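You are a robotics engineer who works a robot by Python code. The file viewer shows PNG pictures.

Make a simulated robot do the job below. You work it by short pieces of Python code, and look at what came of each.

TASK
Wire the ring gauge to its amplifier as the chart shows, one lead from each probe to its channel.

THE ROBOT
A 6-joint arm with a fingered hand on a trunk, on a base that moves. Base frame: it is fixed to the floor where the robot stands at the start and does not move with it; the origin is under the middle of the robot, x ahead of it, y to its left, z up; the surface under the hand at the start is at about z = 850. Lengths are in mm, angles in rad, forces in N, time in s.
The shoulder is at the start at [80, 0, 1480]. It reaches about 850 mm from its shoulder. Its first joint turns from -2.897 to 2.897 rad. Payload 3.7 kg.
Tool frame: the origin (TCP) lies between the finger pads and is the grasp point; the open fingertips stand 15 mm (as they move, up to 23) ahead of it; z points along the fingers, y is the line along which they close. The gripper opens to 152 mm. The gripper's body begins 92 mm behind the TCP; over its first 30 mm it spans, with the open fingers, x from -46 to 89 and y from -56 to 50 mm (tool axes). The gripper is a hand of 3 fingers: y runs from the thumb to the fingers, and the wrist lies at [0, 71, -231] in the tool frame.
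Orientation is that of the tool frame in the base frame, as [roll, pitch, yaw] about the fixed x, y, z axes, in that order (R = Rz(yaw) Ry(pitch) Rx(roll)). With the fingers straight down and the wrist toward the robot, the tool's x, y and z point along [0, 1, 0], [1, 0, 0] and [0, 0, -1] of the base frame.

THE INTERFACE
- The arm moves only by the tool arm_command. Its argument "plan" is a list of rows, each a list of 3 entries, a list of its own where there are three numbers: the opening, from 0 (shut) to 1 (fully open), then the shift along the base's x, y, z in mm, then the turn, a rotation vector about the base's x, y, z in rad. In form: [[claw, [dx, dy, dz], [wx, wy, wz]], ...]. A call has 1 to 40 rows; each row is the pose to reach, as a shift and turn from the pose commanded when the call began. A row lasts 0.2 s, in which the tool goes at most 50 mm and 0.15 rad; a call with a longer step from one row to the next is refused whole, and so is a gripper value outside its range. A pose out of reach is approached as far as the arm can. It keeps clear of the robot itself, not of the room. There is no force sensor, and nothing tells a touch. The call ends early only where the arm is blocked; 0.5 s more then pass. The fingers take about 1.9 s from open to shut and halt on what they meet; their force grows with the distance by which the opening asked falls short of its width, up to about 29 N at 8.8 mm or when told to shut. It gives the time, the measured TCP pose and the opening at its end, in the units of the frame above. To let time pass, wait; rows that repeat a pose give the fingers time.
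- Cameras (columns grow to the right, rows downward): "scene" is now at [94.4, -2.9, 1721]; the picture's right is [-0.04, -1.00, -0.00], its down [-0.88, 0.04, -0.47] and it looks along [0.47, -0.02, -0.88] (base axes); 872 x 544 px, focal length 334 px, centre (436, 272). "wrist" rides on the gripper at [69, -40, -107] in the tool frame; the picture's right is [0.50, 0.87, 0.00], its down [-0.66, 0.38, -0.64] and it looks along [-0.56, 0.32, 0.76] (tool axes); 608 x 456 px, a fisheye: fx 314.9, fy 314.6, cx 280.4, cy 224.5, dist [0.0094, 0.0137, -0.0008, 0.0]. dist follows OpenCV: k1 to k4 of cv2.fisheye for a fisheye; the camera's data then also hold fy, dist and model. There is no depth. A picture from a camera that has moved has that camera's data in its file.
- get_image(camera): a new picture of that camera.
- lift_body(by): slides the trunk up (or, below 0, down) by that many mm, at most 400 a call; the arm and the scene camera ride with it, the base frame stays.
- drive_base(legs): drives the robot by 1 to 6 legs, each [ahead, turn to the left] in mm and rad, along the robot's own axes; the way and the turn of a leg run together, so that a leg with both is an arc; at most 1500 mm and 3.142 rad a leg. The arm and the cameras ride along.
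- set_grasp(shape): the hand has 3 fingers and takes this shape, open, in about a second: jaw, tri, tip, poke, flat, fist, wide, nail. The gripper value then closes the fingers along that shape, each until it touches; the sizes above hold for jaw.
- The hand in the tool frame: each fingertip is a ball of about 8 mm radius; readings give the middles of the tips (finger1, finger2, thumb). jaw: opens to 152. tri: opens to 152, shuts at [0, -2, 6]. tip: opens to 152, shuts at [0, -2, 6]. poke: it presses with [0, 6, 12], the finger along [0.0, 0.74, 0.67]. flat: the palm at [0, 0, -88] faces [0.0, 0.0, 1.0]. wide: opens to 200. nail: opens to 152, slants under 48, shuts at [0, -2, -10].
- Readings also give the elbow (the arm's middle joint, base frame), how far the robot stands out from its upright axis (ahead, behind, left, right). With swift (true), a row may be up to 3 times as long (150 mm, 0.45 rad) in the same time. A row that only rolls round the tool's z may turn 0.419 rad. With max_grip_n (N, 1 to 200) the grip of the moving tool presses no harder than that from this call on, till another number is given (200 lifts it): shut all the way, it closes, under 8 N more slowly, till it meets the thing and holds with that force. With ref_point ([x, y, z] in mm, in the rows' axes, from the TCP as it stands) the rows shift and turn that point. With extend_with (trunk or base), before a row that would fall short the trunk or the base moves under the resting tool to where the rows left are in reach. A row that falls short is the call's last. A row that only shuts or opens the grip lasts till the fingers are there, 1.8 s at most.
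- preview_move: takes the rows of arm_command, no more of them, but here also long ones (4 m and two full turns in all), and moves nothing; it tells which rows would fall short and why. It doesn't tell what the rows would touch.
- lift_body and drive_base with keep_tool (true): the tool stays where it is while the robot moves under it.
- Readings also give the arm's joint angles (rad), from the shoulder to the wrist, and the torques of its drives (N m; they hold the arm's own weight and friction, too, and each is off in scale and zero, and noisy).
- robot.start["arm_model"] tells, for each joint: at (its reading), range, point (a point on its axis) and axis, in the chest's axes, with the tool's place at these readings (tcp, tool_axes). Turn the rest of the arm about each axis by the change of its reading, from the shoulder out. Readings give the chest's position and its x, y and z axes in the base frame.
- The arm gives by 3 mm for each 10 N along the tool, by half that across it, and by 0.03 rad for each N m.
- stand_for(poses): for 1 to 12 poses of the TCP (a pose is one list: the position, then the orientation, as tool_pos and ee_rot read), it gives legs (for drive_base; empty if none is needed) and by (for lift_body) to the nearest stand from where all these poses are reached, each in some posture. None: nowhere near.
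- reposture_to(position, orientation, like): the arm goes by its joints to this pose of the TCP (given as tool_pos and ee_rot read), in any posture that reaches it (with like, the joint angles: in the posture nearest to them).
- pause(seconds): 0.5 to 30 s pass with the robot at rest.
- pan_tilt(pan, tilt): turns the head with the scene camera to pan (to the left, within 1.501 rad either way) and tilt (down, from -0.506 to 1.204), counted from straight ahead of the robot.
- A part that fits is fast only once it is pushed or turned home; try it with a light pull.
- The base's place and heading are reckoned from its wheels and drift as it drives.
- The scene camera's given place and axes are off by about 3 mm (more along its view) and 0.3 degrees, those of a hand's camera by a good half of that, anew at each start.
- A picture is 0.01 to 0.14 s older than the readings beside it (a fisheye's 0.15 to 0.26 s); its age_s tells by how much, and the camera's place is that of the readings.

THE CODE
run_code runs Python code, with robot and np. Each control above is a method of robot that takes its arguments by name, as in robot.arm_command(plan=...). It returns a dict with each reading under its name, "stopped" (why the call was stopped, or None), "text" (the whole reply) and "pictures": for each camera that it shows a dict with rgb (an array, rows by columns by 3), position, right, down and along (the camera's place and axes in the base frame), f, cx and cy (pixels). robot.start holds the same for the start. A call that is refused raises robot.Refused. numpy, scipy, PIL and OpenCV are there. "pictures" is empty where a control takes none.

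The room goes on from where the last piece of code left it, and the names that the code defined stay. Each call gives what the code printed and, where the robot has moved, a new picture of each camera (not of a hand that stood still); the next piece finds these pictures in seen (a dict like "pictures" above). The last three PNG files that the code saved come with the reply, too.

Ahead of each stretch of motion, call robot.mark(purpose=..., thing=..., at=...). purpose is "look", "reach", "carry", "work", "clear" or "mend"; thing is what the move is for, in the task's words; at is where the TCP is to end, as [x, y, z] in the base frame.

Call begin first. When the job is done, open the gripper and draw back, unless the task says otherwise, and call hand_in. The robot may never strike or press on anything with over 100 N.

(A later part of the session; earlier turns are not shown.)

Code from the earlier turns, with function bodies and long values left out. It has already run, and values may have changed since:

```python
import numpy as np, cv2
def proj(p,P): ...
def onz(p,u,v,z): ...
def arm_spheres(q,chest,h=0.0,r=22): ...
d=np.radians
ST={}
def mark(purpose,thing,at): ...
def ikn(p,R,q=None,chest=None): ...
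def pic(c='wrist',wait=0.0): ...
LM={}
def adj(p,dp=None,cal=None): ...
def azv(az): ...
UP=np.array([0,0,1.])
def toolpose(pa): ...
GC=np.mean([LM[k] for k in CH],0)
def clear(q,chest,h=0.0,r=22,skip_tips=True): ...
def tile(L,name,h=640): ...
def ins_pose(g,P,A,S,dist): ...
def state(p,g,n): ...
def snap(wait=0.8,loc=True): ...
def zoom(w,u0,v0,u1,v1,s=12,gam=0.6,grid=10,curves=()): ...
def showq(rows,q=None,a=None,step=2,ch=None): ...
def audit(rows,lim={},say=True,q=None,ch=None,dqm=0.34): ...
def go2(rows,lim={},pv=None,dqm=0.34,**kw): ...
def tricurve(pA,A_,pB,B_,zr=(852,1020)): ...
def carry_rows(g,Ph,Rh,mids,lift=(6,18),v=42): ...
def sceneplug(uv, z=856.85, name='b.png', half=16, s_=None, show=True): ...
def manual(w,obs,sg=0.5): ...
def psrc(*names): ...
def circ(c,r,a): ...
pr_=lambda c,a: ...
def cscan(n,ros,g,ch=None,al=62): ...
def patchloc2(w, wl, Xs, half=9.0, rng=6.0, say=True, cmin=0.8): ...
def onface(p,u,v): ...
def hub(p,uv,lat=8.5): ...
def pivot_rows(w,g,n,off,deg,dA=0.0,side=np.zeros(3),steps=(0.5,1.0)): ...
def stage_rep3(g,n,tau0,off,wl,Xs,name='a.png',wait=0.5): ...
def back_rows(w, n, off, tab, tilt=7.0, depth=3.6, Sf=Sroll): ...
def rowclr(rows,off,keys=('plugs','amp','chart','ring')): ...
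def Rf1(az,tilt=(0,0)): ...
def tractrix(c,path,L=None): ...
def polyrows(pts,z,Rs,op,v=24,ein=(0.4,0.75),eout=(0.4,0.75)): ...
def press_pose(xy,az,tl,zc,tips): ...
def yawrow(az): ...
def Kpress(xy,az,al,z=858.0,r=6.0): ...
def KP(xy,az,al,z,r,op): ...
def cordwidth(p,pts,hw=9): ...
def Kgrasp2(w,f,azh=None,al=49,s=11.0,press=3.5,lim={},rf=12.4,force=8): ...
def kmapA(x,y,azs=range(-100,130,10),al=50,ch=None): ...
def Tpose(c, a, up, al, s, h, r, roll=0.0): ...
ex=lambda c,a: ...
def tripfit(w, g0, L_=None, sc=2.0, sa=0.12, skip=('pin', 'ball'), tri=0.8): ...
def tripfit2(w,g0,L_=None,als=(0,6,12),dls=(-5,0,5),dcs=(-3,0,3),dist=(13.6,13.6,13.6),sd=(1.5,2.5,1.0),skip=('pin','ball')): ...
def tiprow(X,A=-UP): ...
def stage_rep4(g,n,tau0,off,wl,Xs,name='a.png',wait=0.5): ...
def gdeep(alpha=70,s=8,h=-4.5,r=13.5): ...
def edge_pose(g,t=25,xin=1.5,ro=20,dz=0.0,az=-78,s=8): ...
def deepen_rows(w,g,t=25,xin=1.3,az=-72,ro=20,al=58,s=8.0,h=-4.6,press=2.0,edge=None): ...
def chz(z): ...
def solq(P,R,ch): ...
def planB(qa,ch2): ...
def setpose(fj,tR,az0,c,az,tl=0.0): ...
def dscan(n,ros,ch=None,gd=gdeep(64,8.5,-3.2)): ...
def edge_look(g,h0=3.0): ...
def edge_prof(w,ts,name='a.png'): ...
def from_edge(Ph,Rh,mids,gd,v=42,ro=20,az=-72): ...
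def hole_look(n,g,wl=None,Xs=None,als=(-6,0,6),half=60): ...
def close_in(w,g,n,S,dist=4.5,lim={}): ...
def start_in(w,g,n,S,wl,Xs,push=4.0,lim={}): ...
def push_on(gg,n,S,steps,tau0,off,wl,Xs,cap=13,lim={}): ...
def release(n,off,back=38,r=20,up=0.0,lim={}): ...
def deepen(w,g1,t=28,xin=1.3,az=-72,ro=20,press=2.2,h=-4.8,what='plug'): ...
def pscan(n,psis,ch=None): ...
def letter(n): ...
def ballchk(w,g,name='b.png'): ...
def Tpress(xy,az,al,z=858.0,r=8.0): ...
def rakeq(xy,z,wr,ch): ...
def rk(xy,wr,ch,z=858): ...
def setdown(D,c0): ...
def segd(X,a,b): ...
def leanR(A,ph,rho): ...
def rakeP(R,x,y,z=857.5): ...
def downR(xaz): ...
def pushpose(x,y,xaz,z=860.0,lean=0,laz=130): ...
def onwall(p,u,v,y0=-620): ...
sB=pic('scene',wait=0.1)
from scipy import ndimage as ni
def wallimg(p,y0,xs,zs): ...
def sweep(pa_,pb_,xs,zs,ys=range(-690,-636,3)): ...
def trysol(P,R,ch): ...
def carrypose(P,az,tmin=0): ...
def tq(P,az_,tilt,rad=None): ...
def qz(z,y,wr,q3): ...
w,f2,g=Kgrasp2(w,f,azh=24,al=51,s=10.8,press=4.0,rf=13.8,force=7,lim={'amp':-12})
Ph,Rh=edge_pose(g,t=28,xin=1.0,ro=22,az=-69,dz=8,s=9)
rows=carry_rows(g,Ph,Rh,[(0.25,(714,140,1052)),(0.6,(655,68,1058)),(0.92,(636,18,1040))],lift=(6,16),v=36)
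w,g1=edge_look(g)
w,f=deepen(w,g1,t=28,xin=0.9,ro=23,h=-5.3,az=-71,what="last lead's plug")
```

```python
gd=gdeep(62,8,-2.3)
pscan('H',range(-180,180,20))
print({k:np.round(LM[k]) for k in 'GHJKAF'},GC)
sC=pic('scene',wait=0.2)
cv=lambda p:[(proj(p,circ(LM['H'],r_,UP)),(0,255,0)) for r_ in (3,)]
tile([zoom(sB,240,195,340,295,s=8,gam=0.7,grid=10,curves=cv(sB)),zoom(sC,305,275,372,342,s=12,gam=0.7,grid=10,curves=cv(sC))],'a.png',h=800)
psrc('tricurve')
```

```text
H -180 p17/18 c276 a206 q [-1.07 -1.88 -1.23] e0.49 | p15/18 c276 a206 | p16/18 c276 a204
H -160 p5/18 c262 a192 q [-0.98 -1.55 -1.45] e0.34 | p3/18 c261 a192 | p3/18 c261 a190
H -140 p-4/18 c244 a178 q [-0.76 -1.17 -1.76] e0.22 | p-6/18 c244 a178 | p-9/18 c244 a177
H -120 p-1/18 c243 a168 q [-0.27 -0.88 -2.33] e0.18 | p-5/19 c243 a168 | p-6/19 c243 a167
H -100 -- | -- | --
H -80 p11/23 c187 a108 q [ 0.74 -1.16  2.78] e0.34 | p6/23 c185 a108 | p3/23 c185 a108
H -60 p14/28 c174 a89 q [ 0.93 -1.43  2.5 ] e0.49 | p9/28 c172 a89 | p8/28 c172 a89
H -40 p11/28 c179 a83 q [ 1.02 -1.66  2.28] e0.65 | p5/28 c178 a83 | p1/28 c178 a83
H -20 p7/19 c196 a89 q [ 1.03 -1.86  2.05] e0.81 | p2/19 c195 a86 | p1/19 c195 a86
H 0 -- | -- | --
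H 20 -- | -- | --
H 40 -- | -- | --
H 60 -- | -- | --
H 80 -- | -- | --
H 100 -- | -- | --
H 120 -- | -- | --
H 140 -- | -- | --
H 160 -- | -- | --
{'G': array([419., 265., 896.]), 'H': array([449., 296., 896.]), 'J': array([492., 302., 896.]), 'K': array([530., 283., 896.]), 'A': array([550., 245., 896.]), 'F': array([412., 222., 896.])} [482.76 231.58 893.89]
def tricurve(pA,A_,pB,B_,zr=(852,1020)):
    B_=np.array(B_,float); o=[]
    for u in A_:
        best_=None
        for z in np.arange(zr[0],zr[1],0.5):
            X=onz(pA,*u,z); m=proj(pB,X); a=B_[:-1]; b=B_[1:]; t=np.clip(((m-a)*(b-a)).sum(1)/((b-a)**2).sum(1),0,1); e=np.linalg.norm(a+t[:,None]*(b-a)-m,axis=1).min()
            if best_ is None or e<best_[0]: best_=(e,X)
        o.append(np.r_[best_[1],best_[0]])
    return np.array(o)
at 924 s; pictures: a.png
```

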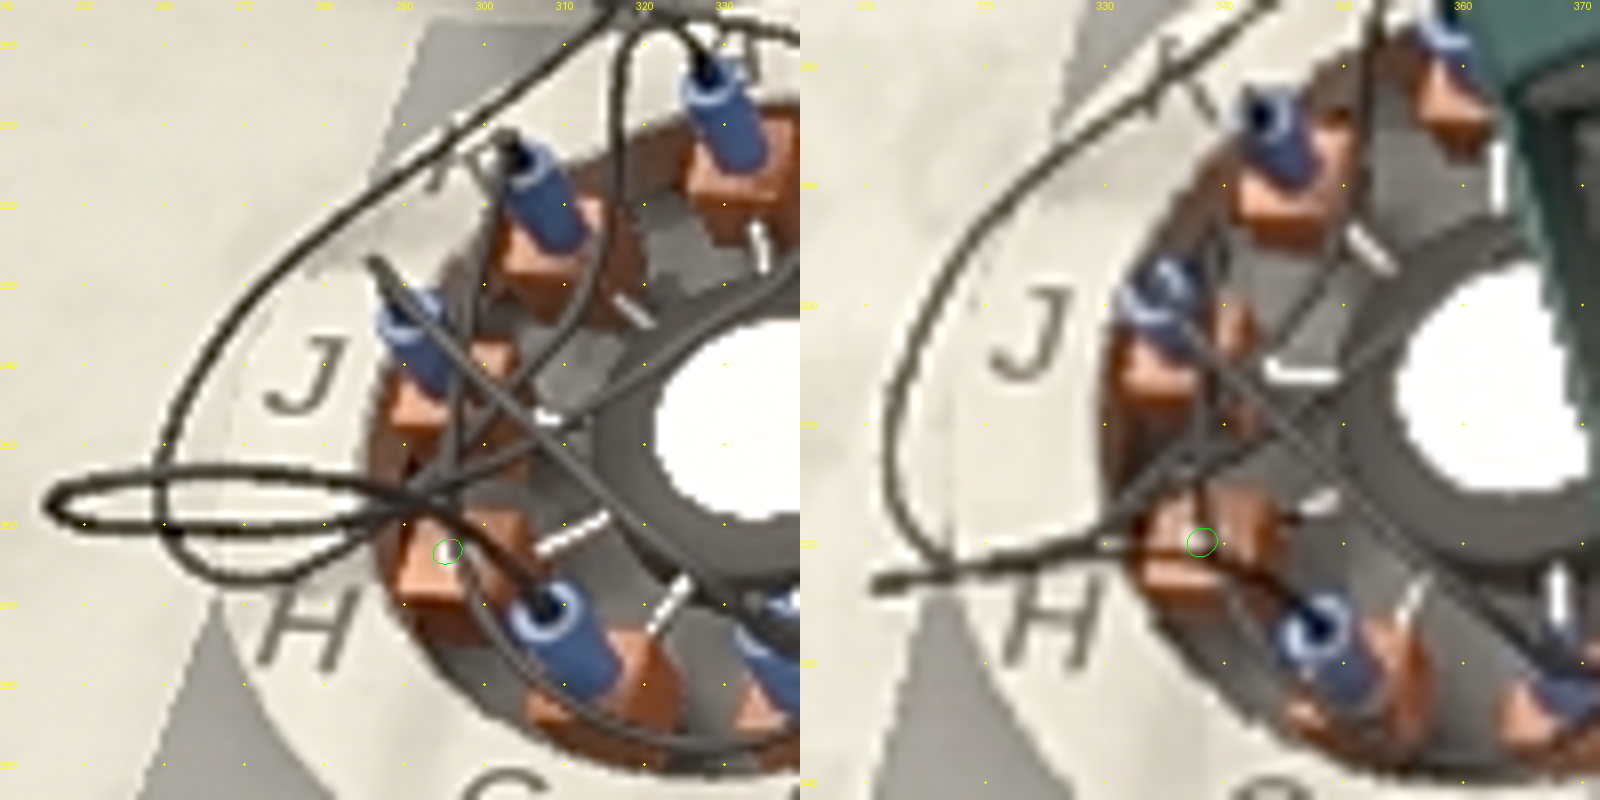

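```python
GB=[(306,268),(303,265),(298,261),(293,258),(287,255.5),(280,254),(270,253.3),(260,253.7),(250,255),(245.5,257.5)]
GB2=[(250,260.3),(260,260.8),(270,260.8),(280,260.3),(287,258.8),(293,256.5),(300,253),(310,248),(320,241)]
GCc=[(348,326.5),(344,323.6),(340,321.8),(336,320.8),(330,320.4),(324,321.3),(317,322.5),(310.5,323.4)]
GCc2=[(310.5,323.4),(317,322.5),(324,321),(330,319),(335,316),(340,313.3),(348,308.5),(354,303.5)]
print(np.round(tricurve(sB,GB,sC,GCc),1)); print(np.round(tricurve(sB,GB2,sC,GCc2),1))
for uv in [(295.7,250),(295.7,256),(296.5,262),(298,267),(301,273),(306,279),(313,284),(325,288)]: print(uv,np.round(onz(sB,*uv,898),1))
for uv in [(338,310),(338,315),(338.3,319),(340,323.5),(342.5,328)]: print(uv,np.round(onz(sC,*uv,898),1))
for uv in [(296,251),(292,255),(286,260),(278,265),(268,267),(261,263)]: print('A',uv,np.round(onz(sB,*uv,897),1))
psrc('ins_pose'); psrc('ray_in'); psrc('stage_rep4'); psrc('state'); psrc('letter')
```

```text
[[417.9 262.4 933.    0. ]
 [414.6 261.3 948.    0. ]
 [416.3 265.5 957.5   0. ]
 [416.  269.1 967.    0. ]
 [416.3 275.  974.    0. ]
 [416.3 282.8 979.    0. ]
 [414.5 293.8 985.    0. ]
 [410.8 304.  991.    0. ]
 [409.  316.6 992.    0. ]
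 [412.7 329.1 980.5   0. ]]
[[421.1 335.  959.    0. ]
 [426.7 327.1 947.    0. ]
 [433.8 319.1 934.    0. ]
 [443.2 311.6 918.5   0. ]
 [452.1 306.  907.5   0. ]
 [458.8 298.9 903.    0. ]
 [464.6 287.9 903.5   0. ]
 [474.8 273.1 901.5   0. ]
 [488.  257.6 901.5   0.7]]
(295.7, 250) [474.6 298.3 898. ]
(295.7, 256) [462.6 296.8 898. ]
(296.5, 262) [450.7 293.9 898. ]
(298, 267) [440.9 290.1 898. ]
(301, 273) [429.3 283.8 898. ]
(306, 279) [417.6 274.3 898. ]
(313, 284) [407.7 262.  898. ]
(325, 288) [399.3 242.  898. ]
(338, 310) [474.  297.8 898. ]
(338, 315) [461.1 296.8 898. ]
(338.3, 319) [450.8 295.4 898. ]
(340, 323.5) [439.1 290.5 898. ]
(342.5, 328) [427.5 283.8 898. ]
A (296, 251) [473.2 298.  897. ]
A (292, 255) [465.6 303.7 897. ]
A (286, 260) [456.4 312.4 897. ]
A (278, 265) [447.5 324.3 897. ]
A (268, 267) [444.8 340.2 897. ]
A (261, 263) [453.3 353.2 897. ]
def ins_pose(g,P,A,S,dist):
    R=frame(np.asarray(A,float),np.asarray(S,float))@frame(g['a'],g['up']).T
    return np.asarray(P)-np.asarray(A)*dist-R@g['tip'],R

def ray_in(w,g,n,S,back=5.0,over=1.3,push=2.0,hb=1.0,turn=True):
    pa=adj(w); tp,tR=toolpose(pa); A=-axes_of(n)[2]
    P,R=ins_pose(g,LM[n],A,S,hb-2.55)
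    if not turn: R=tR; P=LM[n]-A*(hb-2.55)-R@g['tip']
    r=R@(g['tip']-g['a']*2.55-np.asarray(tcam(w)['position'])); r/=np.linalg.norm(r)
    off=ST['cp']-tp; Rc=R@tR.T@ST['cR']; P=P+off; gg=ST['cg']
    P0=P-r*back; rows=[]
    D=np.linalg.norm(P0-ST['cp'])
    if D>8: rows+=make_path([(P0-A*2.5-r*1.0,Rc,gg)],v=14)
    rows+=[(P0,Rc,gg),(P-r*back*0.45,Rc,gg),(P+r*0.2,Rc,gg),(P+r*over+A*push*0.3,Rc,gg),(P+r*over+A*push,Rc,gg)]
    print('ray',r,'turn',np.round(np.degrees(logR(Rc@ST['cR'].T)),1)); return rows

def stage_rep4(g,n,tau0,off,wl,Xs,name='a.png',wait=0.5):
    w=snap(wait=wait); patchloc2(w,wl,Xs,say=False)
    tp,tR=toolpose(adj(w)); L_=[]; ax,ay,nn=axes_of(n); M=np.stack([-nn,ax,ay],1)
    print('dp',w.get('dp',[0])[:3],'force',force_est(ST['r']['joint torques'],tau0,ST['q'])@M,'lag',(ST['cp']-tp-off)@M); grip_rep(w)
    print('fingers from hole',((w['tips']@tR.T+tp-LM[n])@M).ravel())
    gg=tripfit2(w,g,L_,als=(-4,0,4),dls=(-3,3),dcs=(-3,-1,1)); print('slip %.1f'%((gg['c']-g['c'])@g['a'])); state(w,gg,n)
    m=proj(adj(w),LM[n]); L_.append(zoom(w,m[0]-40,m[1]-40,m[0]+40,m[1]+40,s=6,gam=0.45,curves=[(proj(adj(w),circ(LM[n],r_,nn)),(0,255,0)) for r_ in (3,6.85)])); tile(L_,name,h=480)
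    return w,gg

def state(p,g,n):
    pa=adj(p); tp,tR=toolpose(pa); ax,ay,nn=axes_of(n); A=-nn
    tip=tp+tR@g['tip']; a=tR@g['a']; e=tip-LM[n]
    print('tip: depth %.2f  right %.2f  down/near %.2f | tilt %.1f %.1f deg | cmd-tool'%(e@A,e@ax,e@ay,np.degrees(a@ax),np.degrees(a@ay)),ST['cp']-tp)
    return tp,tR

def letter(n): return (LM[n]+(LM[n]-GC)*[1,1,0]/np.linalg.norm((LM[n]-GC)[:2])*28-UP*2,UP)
at 924 s; pictures: none, as the robot has not moved
```

```python
PSH=-68; SH=azv(d(PSH)); nH=azv(d(107)); tH=azv(d(197))
pscan('H',(-74,-68,-62))
X0=LM['H']-nH*10+tH*3.5
Ph,Rh=ins_pose(gd,X0,-UP,SH,14); print(np.round(X0,1),np.round(solq(Ph,Rh,ST['chest']),2))
for X in (X0,LM['H']+nH*18+tH*3.5):
    P,R=ins_pose(gd,X,-UP,SH,0.5); print({k:v for k,v in clear(solq(P,R,ST['chest']),ST['chest'],ST['h'],r=14.5).items() if v[0]<40})
rows=from_edge(Ph,Rh,[(0.12,(636,36,1044)),(0.45,(570,135,1025)),(0.8,(482,258,985)),(0.96,(453,282,938))],gd,ro=23,az=-71)
showq(rows,a=gd['a'],step=2); audit(rows,{'amp':-8})
q=ikn(ST['cp'],ST['cR'])
for P,R,op in rows:
    q=ikn(P,R,q); S=arm_spheres(q,ST['chest'],ST['h'],14); print(np.round(P+R@gd['tip']),round((S[:,2]-S[:,3])[7:].min()),end=' | ')
```

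```text
H -74 p12/23 c181 a101 q [ 0.81 -1.24  2.69] e0.38 | p7/23 c179 a101 | p5/23 c179 a101
H -68 p14/23 c177 a95 q [ 0.87 -1.32  2.6 ] e0.42 | p8/23 c176 a95 | p7/23 c176 a95
H -62 p14/28 c174 a90 q [ 0.92 -1.4   2.53] e0.47 | p9/28 c173 a90 | p8/28 c173 a90
[448.6 285.4 896.2] [-0.17  0.04  1.87  0.88 -1.37  2.61]
{'gauge': (35, 17), 'ring': (11, 17), 'plugs': (5, 28)}
{'gauge': (35, 17), 'ring': (11, 17), 'plugs': (22, 18)}
0 [ 653.   43. 1017.] [-0.28  0.18  1.71 -0.58 -0.87  2.48] z [ 0.5 -0.7 -0.5] az -69 el -3
2 [ 653.   43. 1033.] [-0.28  0.19  1.76 -0.55 -0.92  2.44] z [ 0.5 -0.7 -0.5] az -69 el -3
4 [ 625.   57. 1055.] [-0.27  0.1   2.01 -0.4  -0.97  2.46] z [ 0.5 -0.6 -0.6] az -66 el -12
6 [ 592.   93. 1058.] [-0.27  0.01  2.2  -0.18 -1.04  2.49] z [ 0.6 -0.4 -0.7] az -59 el -23
8 [ 559.  138. 1050.] [-0.26 -0.04  2.31  0.05 -1.11  2.51] z [ 0.6 -0.2 -0.8] az -50 el -35
10 [ 529.  187. 1027.] [-0.27 -0.07  2.31  0.26 -1.18  2.54] z [ 0.5 -0.  -0.9] az -42 el -46
12 [ 493.  234. 1014.] [-0.27 -0.08  2.3   0.48 -1.24  2.56] z [ 0.3  0.2 -0.9] az -31 el -57
14 [ 460.  270. 1002.] [-0.25 -0.07  2.24  0.69 -1.31  2.59] z [ 0.2  0.3 -0.9] az -17 el -68
16 [451. 278. 963.] [-0.19 -0.01  2.02  0.83 -1.36  2.6 ] z [-0.1  0.4 -0.9] az -10 el -82
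18 [451. 280. 939.] [-0.17  0.04  1.87  0.88 -1.37  2.61] z [-0.2  0.4 -0.9] az -134 el -90
rows 19 q end [-0.17  0.04  1.87  0.88 -1.37  2.61] q5 -1.37..-0.87 q6 2.44..2.61 elbow 0.31 {'amp': (-5, 22, 0), 'ring': (25, 17, 18), 'plugs': (15, 27, 18)}
[ 665.   17. 1010.] 987 | [ 665.   17. 1017.] 994 | [ 665.   17. 1026.] 1003 | [ 654.   22. 1035.] 1014 | [ 638.   33. 1044.] 1027 | [ 623.   52. 1043.] 1027 | [ 607.   74. 1042.] 1025 | [ 591.   98. 1039.] 1024 | [ 575.  125. 1030.] 1023 | [ 561.  152. 1016.] 1017 | [ 544.  179. 1003.] 1007 | [525. 206. 994.] 1000 | [505. 232. 988.] 996 | [484. 256. 985.] 995 | [468. 272. 974.] 985 | [459. 279. 955.] 965 | [452. 283. 934.] 943 | [449. 285. 918.] 927 | [449. 285. 910.] 918 |
at 924 s; pictures: none, as the robot has not moved
```

```python
mark('carry',"last lead's plug to probe H",Ph)
go2(rows,{'amp':-8},max_grip_n=8)
w,g=hole_look('H',gd)
```

```text
rows 19 q end [-0.17  0.04  1.87  0.88 -1.37  2.61] q5 -1.37..-0.87 q6 2.44..2.61 elbow 0.31 {'amp': (-5, 22, 0), 'ring': (25, 17, 18), 'plugs': (15, 27, 18)}
[]
gap 16.7 r [10.21 15.03 15.1 ] z [4.4 5.3 4.8] half 12.78
scores [(40.2, 61), (39.7, 61), (39.2, 61), (39.2, 61), (39.2, 61), (39.1, 61)]
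c [-2.2  -1.71  8.78] a [0.44 0.19 0.88] tip [ 7.68  2.55 28.43] rms 0.37 44 alpha 61.3 fing [  2.33  -0.39  13.49  -6.45 -12.51  -3.28  -5.06  13.    -2.31]
[1.3 1.8]
tip: depth -16.37  right 12.46  down/near 0.41 | tilt -0.8 -2.7 deg | cmd-tool [ 1.01  2.8  -2.67]
at 928 s; pictures: scene, wrist, a.png
```

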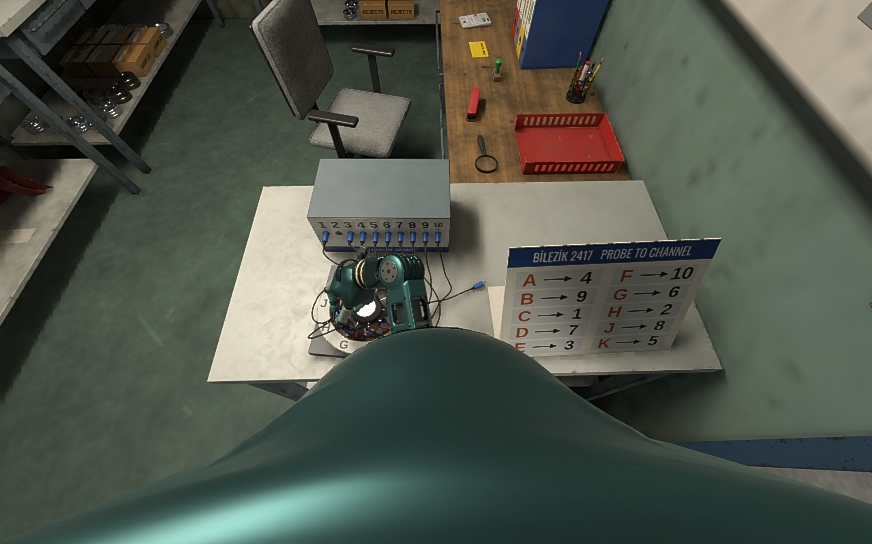

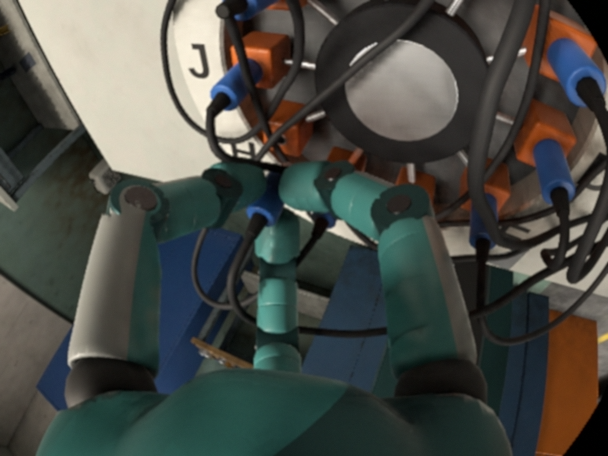

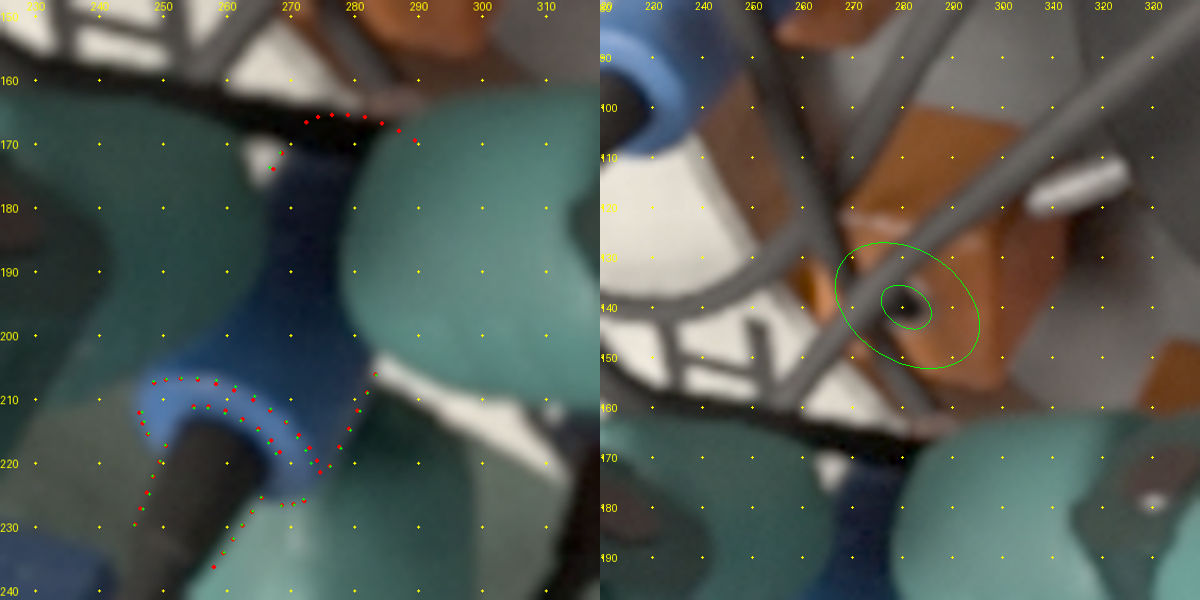

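```python
manual(w,{'H':(280.3,139.0)},sg=0.3); state(w,g,'H'); pa=adj(w)
M=np.stack([nH,tH,UP],1)
for nm,uvs,z_ in (('K',[(256,100),(262,118),(266,130),(272,142),(277,151),(284,161)],898),('G',[(300,113),(288,123),(278,132),(268,142),(258,157)],903),('G',[(278,132),(268,142),(258,157)],912),('A',[(274,104),(266,120),(258,129),(248,136),(235,140)],898),
                  ('block',[(269,122),(297,126),(299,156),(283,101),(313,120)],896)):
    print(nm,[tuple(np.round((onz(pa,*uv,z_)-LM['H'])@M[:,:2],1)) for uv in uvs])
zoom(w,235,90,325,180,s=11,gam=0.55,grid=10,curves=[(proj(pa,circ(LM['H']+UP*1.7,r_,UP)),(0,255,0)) for r_ in (8.6,)]).save('a.png')
c_,az_,_=sceneplug((479,285))
```

```text
loc ['H'] [-0.35 -0.18  0.14] [-0.1  0.6  0.5] res [0.05]
tip: depth -16.56  right 12.71  down/near 0.85 | tilt -0.8 -2.6 deg | cmd-tool [ 1.42  3.04 -2.86]
K [(np.float64(0.0), np.float64(-26.6)), (np.float64(2.5), np.float64(-15.8)), (np.float64(4.3), np.float64(-8.2)), (np.float64(4.8), np.float64(-0.1)), (np.float64(4.9), np.float64(6.3)), (np.float64(4.0), np.float64(13.8))]
G [(np.float64(-23.6), np.float64(-16.5)), (np.float64(-14.7), np.float64(-12.4)), (np.float64(-6.5), np.float64(-8.4)), (np.float64(2.9), np.float64(-3.5)), (np.float64(15.2), np.float64(5.2))]
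G [(np.float64(-13.8), np.float64(-13.4)), (np.float64(-5.2), np.float64(-8.9)), (np.float64(6.2), np.float64(-0.8))]
A [(np.float64(-8.8), np.float64(-21.9)), (np.float64(0.8), np.float64(-14.1)), (np.float64(8.9), np.float64(-9.8)), (np.float64(18.3), np.float64(-6.8)), (np.float64(29.2), np.float64(-5.9))]
block [(np.float64(1.4), np.float64(-11.6)), (np.float64(-13.7), np.float64(-6.1)), (np.float64(-5.8), np.float64(13.0)), (np.float64(-13.1), np.float64(-21.5)), (np.float64(-24.0), np.float64(-7.9))]
scene plug [539.6 -56.7 856.9] az -63
at 928 s; pictures: a.png
```

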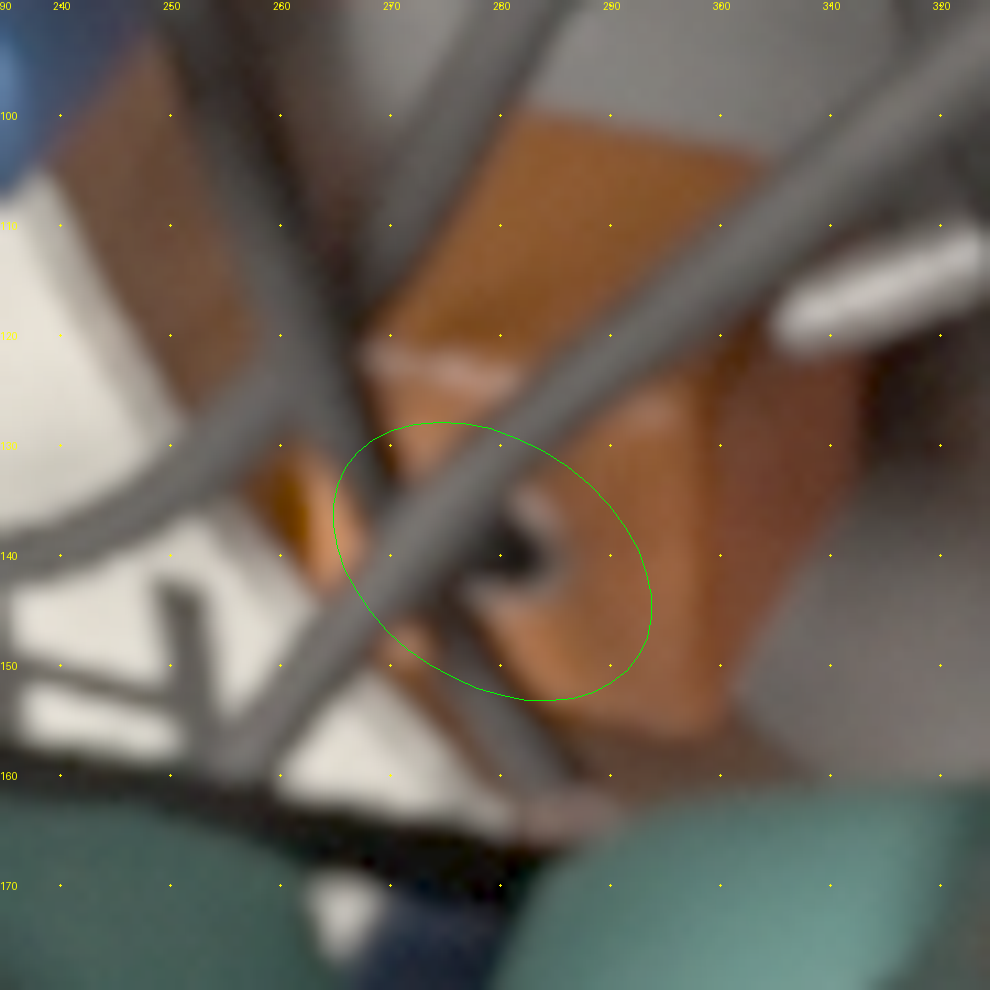

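```python
wl=w; Xs=[letter('J'),(LM['J']+[0,-12,0],UP),(np.array([GC[0],GC[1]+22,893.]),UP)]
def Hgoal(w,g,n_,t_,gap):
    tp,tR=toolpose(adj(w)); off=ST['cp']-tp; P,R=ins_pose(g,LM['H']+nH*n_+tH*t_,-UP,SH,gap); return P+off,R@tR.T@ST['cR']
def Hstate(w,g):
    tp,tR=toolpose(adj(w)); print('pin n,t,gap',np.round((tp+tR@g['tip']-LM['H'])@M,1),'axis',np.round((tR@g['a'])@M,3),'cmd-tool',ST['cp']-tp,'cmd-read',ST['cp']-ST['p'])
Hstate(w,g)
P,R=Hgoal(w,g,-7,4.5,1.6); Pa,Ra=ST['cp'].copy(),ST['cR'].copy()
mark('work',"cords lying on probe H: sweep them off its hole with the plug's pin",P)
go2([(Pa+(P-Pa)*0.45,R,ST['cg']),(Pa+(P-Pa)*0.85,R,ST['cg']),(P,R,ST['cg'])],{'ring':0,'plugs':2},max_grip_n=8)
w,g=hole_look('H',g,wl,Xs,als=(-3,0,4),half=50); Hstate(w,g)
```

```text
pin n,t,gap [-11.9   4.5  16.6] axis [-0.   -0.05 -1.  ] cmd-tool [ 1.42  3.04 -2.86] cmd-read [ 1.19  2.06 -3.47]
rows 3 q end [-0.2   0.05  1.8   0.86 -1.35  2.62] q5 -1.38..-1.35 q6 2.62..2.64 elbow 0.44 {'ring': (10, 17, 2), 'plugs': (10, 28, 1)}
[]
[495.3 330.3 894.2] corr 1.00 [-1.5  1. ]
[491.8 290.5 896.2] corr 0.96 [-0.75  1.25]
[482.8 253.6 893. ] corr 0.99 [-1.75  1.5 ]
loc ['_0', '_1', '_2'] [ 1.27 -1.28 -0.01] [-0.1 -0.9  0.2] res [0.66 1.29 0.69]
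gap 16.3 r [10.21 15.03 15.1 ] z [4.4 5.3 4.8] half 12.78
scores [(40.6, 62), (40.1, 62), (39.9, 62), (39.8, 62), (39.8, 62), (39.7, 62)]
c [-2.35 -1.54  8.94] a [0.43 0.19 0.88] tip [ 7.33  2.82 28.67] rms 0.36 42 alpha 61.7 fing [  2.14  -0.14  13.62  -6.44 -12.33  -3.2   -5.27  13.18  -2.23]
[1.3 1.8]
tip: depth -1.67  right 7.32  down/near 2.84 | tilt -0.3 0.5 deg | cmd-tool [ 1.58  2.5  -3.03]
pin n,t,gap [-6.2  4.9  1.7] axis [ 0.01  0.01 -1.  ] cmd-tool [ 1.58  2.5  -3.03] cmd-read [ 2.    1.86 -3.12]
at 929 s; pictures: scene, wrist, a.png
```

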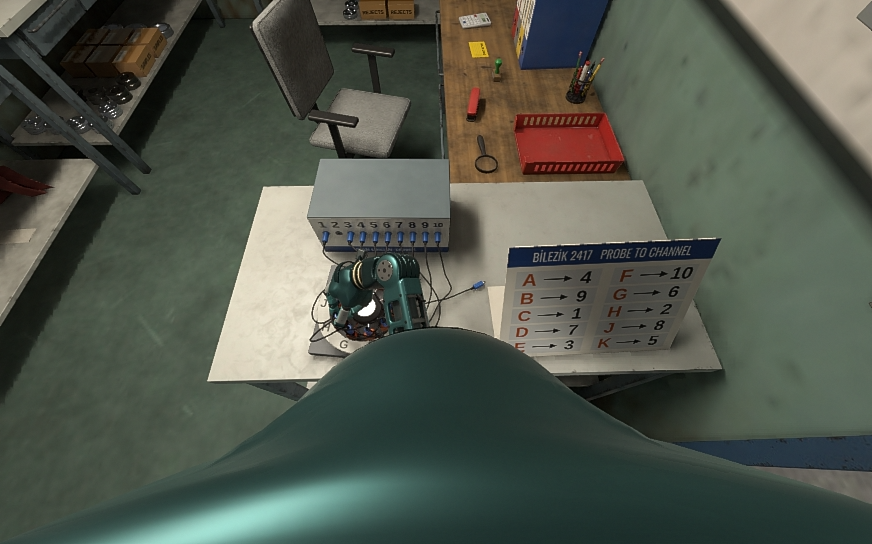

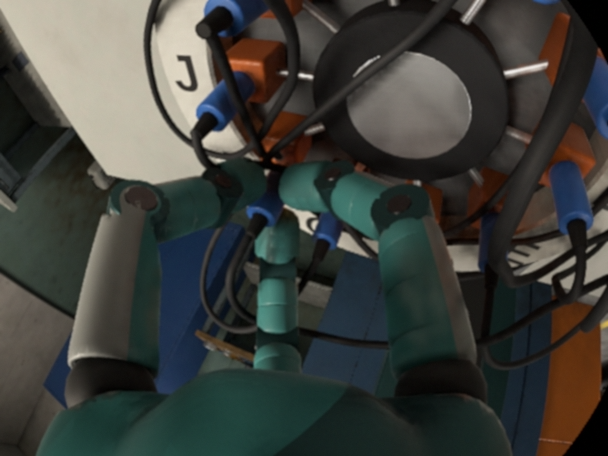

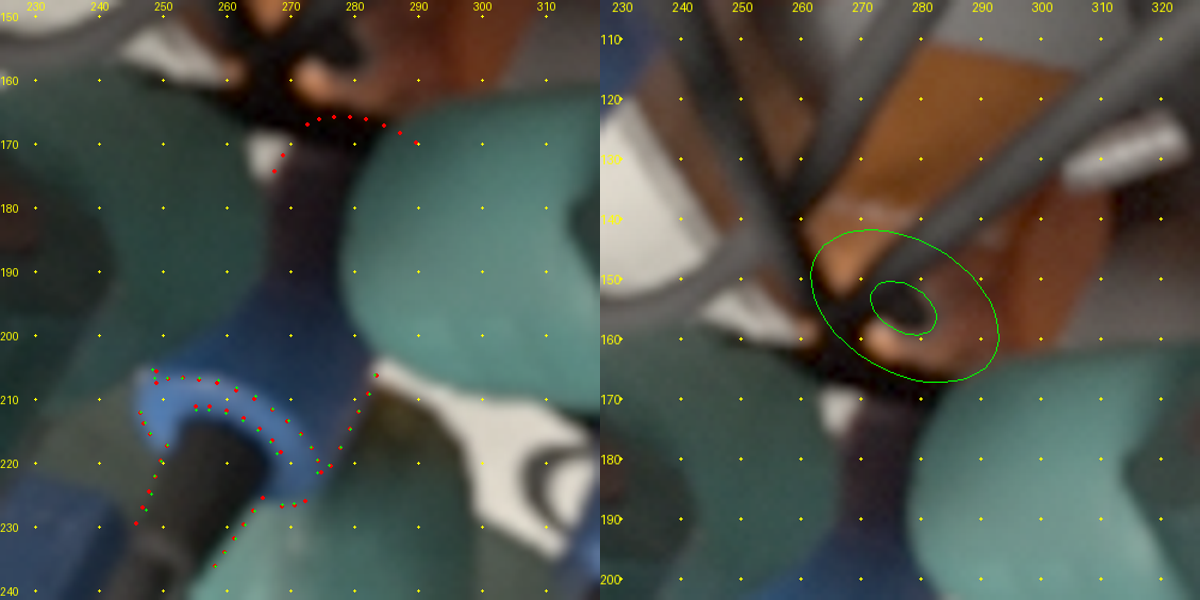

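```python
Pa,Ra=ST['cp'].copy(),ST['cR'].copy(); op=ST['cg']
pts=[(-2,5.3,0.2),(3.5,5.2,0.4),(8.5,3,0.5),(13,-1.5,0.5),(16.5,-6.5,0.5),(17.5,-9,0.6)]
rows=[(Pa+nH*(n_+6.2)+tH*(t_-4.9)+UP*z_,Ra,op) for n_,t_,z_ in pts]
go2(rows,{'ring':0,'plugs':2},max_grip_n=8)
w=snap(wait=0.5); patchloc2(w,wl,Xs); L_=[]; g2=tripfit2(w,g,L_,als=(-4,0,4)); Hstate(w,g2); pa=adj(w)
L_.append(zoom(w,235,100,345,200,s=8,gam=0.55,grid=10,curves=[(proj(pa,circ(LM['H']+UP*z_,r_,UP)),(0,255,0)) for r_,z_ in ((3,0),(8.6,1.7))])); tile(L_,'a.png',h=700)
```

```text
rows 6 q end [-0.27  0.09  1.75  0.83 -1.3   2.67] q5 -1.35..-1.30 q6 2.63..2.67 elbow 0.44 {'ring': (10, 17, 0), 'plugs': (12, 28, 0)}
[495.3 330.3 894.2] corr 0.99 [1.25 1.  ]
[491.8 290.5 896.2] corr 0.62 [2.5  1.25]
[482.8 253.6 893. ] corr 0.80 [-6.  0.]
loc ['_0'] [-1.07 -0.79 -0.03] [-0.6  0.6  0.8] res [0.18]
scores [(41.0, 70), (41.0, 70), (38.8, 63), (38.6, 63), (38.6, 63), (38.5, 63)]
c [-3.85 -1.87  7.56] a [0.27 0.22 0.94] tip [ 2.11  3.02 28.6 ] rms 0.39 42 alpha 69.9 fing [  1.92   0.53  14.69  -2.84 -12.34  -3.11  -4.46  13.15  -2.15]
[1.5 1.7]
pin n,t,gap [21.8 -6.4  4.3] axis [ 0.14  0.12 -0.98] cmd-tool [ 1.36  1.68 -2.71] cmd-read [ 2.46  0.99 -3.12]
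at 931 s; pictures: scene, wrist, a.png
```

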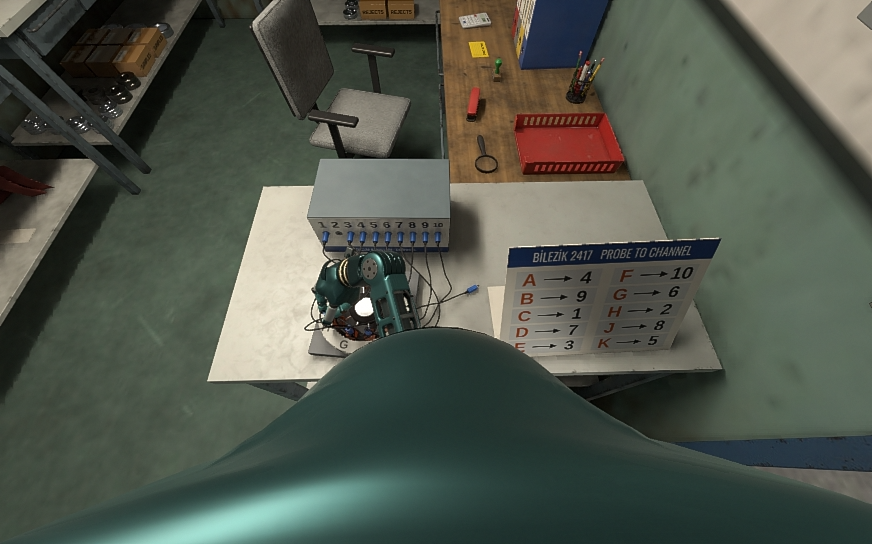

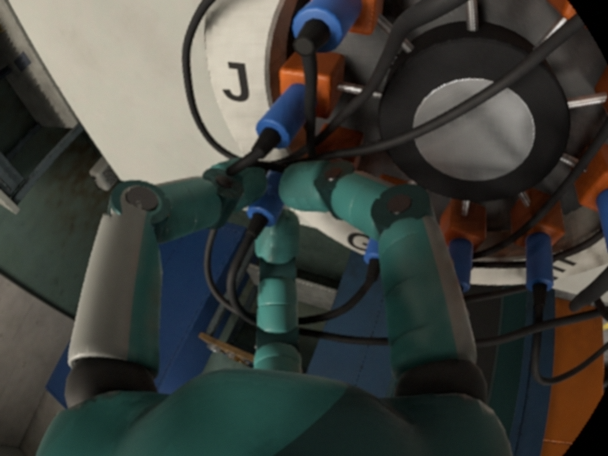

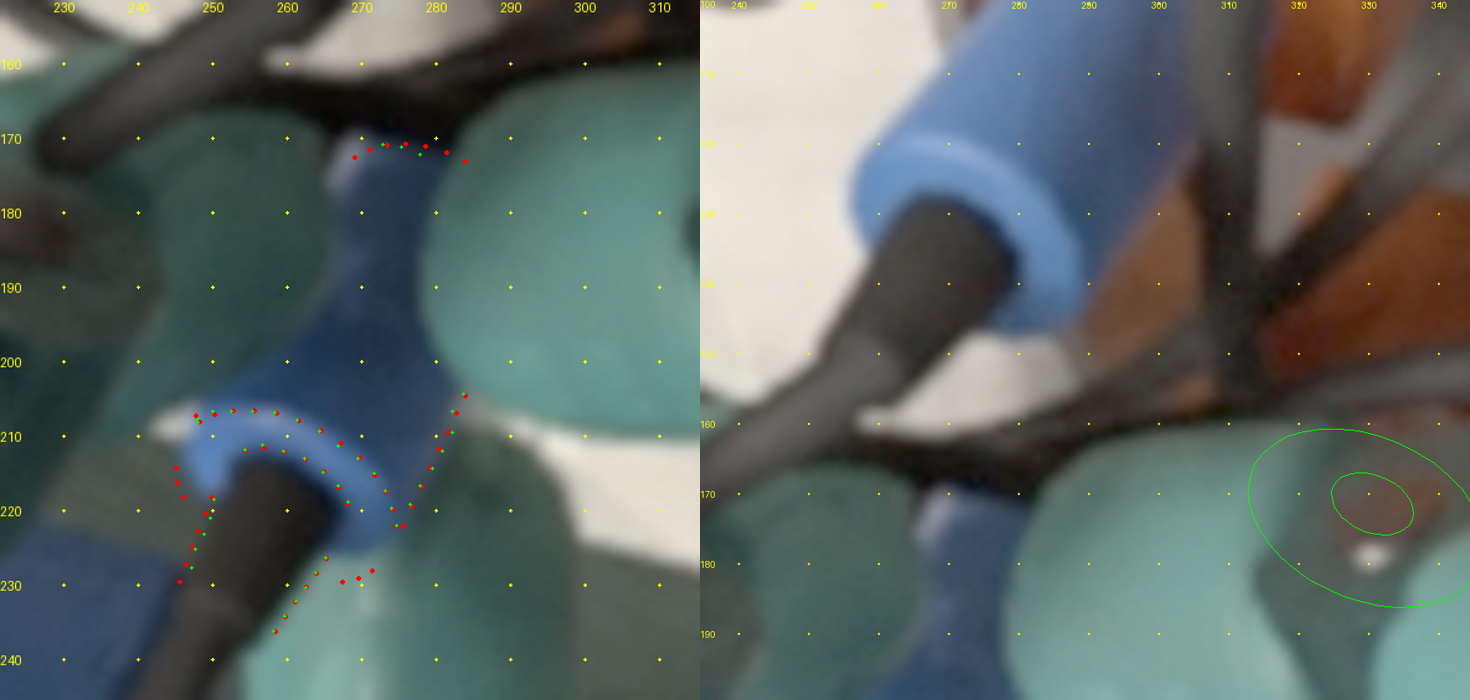

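```python
Hstate(w,g)
Kold=[LM['H']+nH*a+tH*b+UP*1.8 for a,b in [(0,-26.6),(2.5,-15.8),(4.3,-8.2),(4.8,0),(4.9,6.3),(4,13.8),(2,25),(-2,38)]]
Gold=[LM['H']+nH*a+tH*b+UP*z_ for a,b,z_ in [(-27,-18,9),(-19,-15,10),(-10,-11,11),(-1,-6,11),(11,2.5,12)]]
print('K',[tuple(np.round((onz(pa,*uv,898)-LM['H'])@M[:,:2],1)) for uv in [(310,110),(309,130),(310,145),(311,156)]])
tp,tR=toolpose(pa); pin=tp+tR@g['tip']
zoom(w,230,80,400,250,s=6,gam=0.55,grid=20,curves=[(proj(pa,Kold),(255,0,0)),(proj(pa,Gold),(255,255,0)),(proj(pa,circ(LM['H'],3,UP)),(0,255,0)),(proj(pa,circ(pin+UP*2.5,2.5,UP)),(0,255,255))]).save('a.png')
```

```text
pin n,t,gap [18.2 -9.4  1.9] axis [ 0.01  0.01 -1.  ] cmd-tool [ 1.36  1.68 -2.71] cmd-read [ 2.46  0.99 -3.12]
K [(np.float64(-6.1), np.float64(-36.6)), (np.float64(-1.0), np.float64(-26.9)), (np.float64(2.4), np.float64(-18.7)), (np.float64(4.8), np.float64(-12.3))]
at 931 s; pictures: a.png
```

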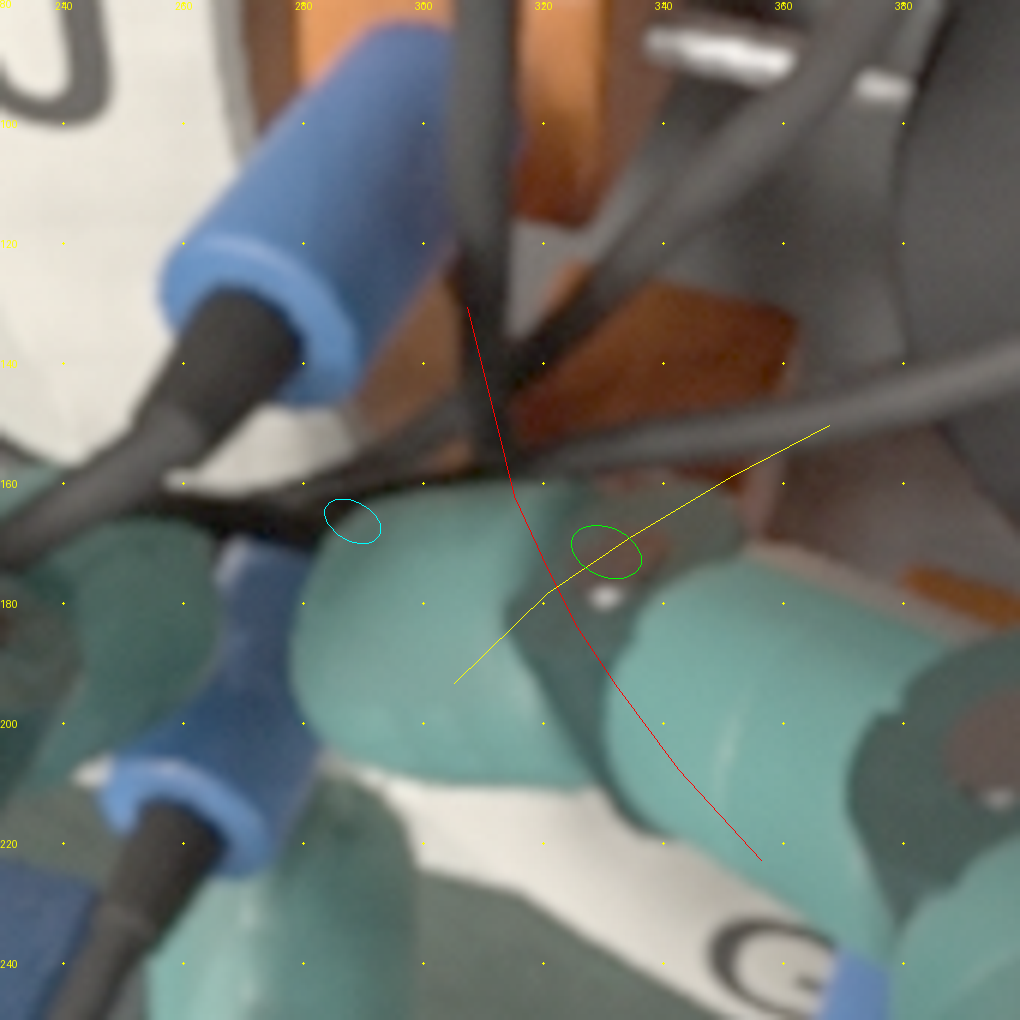

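```python
Pa,Ra=ST['cp'].copy(),ST['cR'].copy()
pts=[(17,-8,4.5),(11,-1,7.5),(3,4.5,7),(-3,6,4.5),(-4,6,3)]
rows=[(Pa+nH*(n_-18.2)+tH*(t_+9.4)+UP*z_,Ra,op) for n_,t_,z_ in pts]
mark('mend',"K's cord on probe H: the pin passed over it",rows[-1][0]); go2(rows,{'ring':0,'plugs':2},max_grip_n=8)
w=snap(wait=0.6); patchloc2(w,wl,Xs); Hstate(w,g); pa=adj(w); tp,tR=toolpose(pa); pin=tp+tR@g['tip']
zoom(w,230,100,330,200,s=10,gam=0.5,grid=10,curves=[(proj(pa,Kold),(255,0,0)),(proj(pa,circ(LM['H'],3,UP)),(0,255,0)),(proj(pa,circ(LM['H']+UP*1.7,8.6,UP)),(0,255,0)),(proj(pa,circ(pin+UP*2.5,2.5,UP)),(0,255,255))]).save('a.png')
```

```text
rows 5 q end [-0.19  0.06  1.81  0.86 -1.36  2.63] q5 -1.36..-1.31 q6 2.63..2.68 elbow 0.44 {'ring': (14, 17, 4), 'plugs': (12, 28, 4)}
[495.3 330.3 894.2] corr 1.00 [0. 1.]
[491.8 290.5 896.2] corr 0.97 [0.5  1.25]
[482.8 253.6 893. ] corr 0.97 [2.   1.75]
loc ['_0', '_1', '_2'] [-0.03 -1.77  0.95] [-0.8  0.5 -0.7] res [0.78 0.1  2.98]
pin n,t,gap [-3.   6.4  7. ] axis [ 0.01  0.01 -1.  ] cmd-tool [ 2.01  0.96 -4.71] cmd-read [ 1.62  0.75 -2.22]
at 933 s; pictures: scene, wrist, a.png
```

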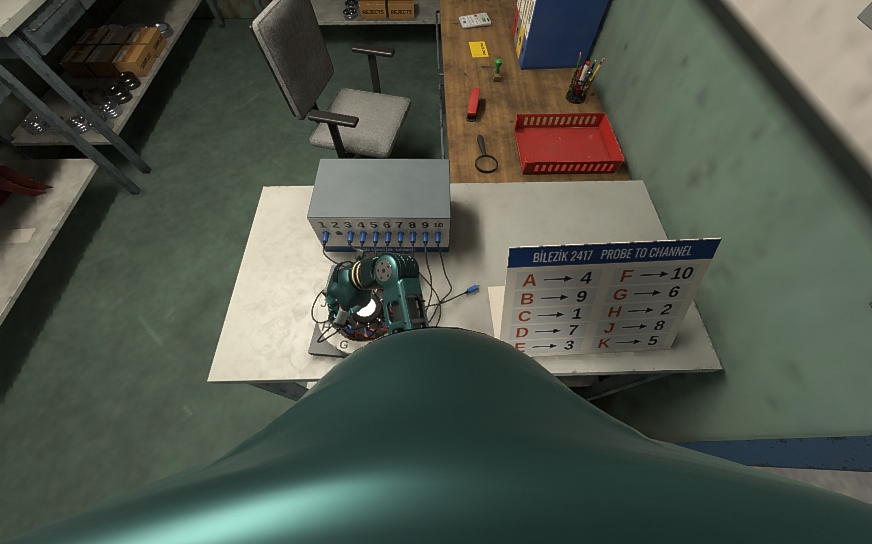

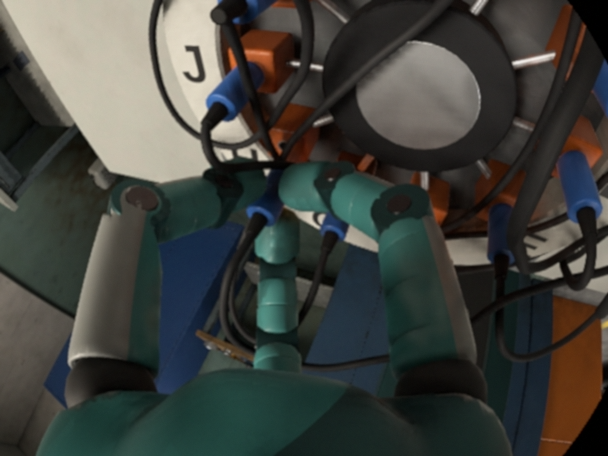

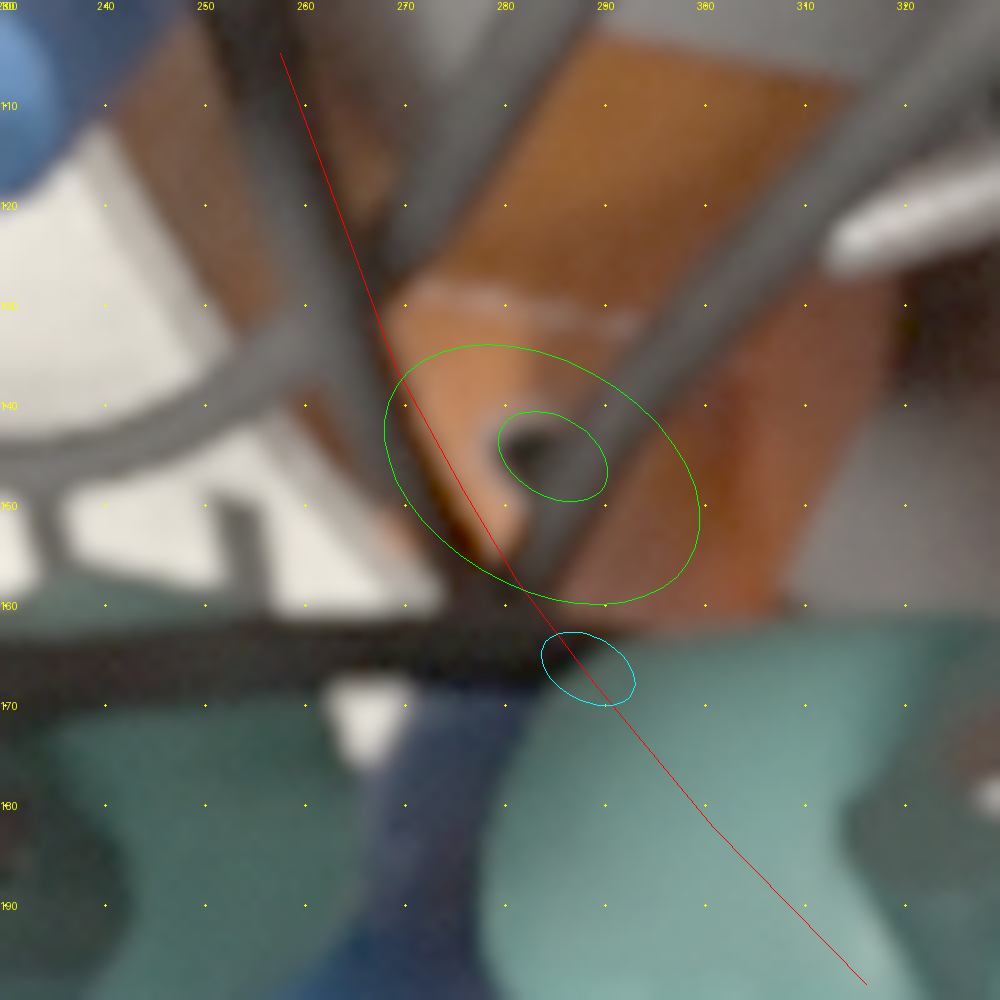

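```python
manual(w,{'H':(283.3,145.2)},sg=0.4); pa=adj(w); Hstate(w,g)
Gpx=[(440,8),(400,45),(360,72),(335,95),(320,108),(310,119),(300,131),(292,140),(286,148),(282,158)]
for z_ in (898,903,908): print(z_,[tuple(float(x) for x in np.round((onz(pa,*uv,z_)-LM['H'])@M[:,:2],0)) for uv in Gpx])
def width(p,uv,dirv,half=7,ln=3):
    dv=np.array(dirv,float)/np.linalg.norm(dirv); nv=np.array([-dv[1],dv[0]]); ss=np.arange(-half,half+.01,.25); I=p['rgb'].astype(float)
    pr_=np.mean([[ni.map_coordinates(I[...,c_],[uv[1]+ss*nv[1]+l*dv[1],uv[0]+ss*nv[0]+l*dv[0]],order=1) for c_ in range(3)] for l in np.linspace(-ln,ln,7)],0)
    s_=(pr_[0]-pr_[2])/(pr_.sum(0)/3); gr=np.gradient(ni.gaussian_filter1d(s_,2)); a=np.argmin(gr[:len(ss)//2]); b=len(ss)//2+np.argmax(gr[len(ss)//2:]); return ss[b]-ss[a]
print('G now',[width(w,uv,(-0.66,0.75)) for uv in [(308,121),(300,131),(295,137)]],'G first',[width(wl,uv,(-0.76,0.64)) for uv in [(297,116),(290,122),(284,127)]])
print('range to z=898',[round(float(np.linalg.norm(onz(pa,*uv,898)-pa['position']))) for uv in [(308,121),(300,131)]])
s_=pic('scene',wait=0.1); tile([zoom(s_,295,270,385,350,s=10,gam=0.7,grid=10),zoom(w,190,60,400,380,s=3,gam=0.55,grid=20)],'a.png',h=860)
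```

```text
loc ['H'] [-0.57 -1.83  0.03] [-0.7  0.5  1.1] res [0.14]
pin n,t,gap [-3.1  7.1  6. ] axis [ 0.01  0.01 -1.  ] cmd-tool [ 2.66  1.2  -3.8 ] cmd-read [ 1.62  0.75 -2.22]
898 [(-86.0, -48.0), (-70.0, -38.0), (-52.0, -30.0), (-39.0, -23.0), (-30.0, -18.0), (-23.0, -13.0), (-15.0, -8.0), (-8.0, -4.0), (-2.0, 1.0), (4.0, 7.0)]
903 [(-86.0, -49.0), (-71.0, -39.0), (-54.0, -32.0), (-41.0, -25.0), (-33.0, -21.0), (-26.0, -16.0), (-18.0, -11.0), (-12.0, -7.0), (-6.0, -3.0), (-1.0, 3.0)]
908 [(-87.0, -50.0), (-72.0, -41.0), (-56.0, -35.0), (-44.0, -28.0), (-36.0, -23.0), (-29.0, -19.0), (-22.0, -14.0), (-16.0, -10.0), (-11.0, -7.0), (-5.0, -1.0)]
G now [np.float64(6.5), np.float64(7.5), np.float64(6.0)] G first [np.float64(8.75), np.float64(6.25), np.float64(5.75)]
range to z=898 [142, 147]
at 933 s; pictures: a.png
```

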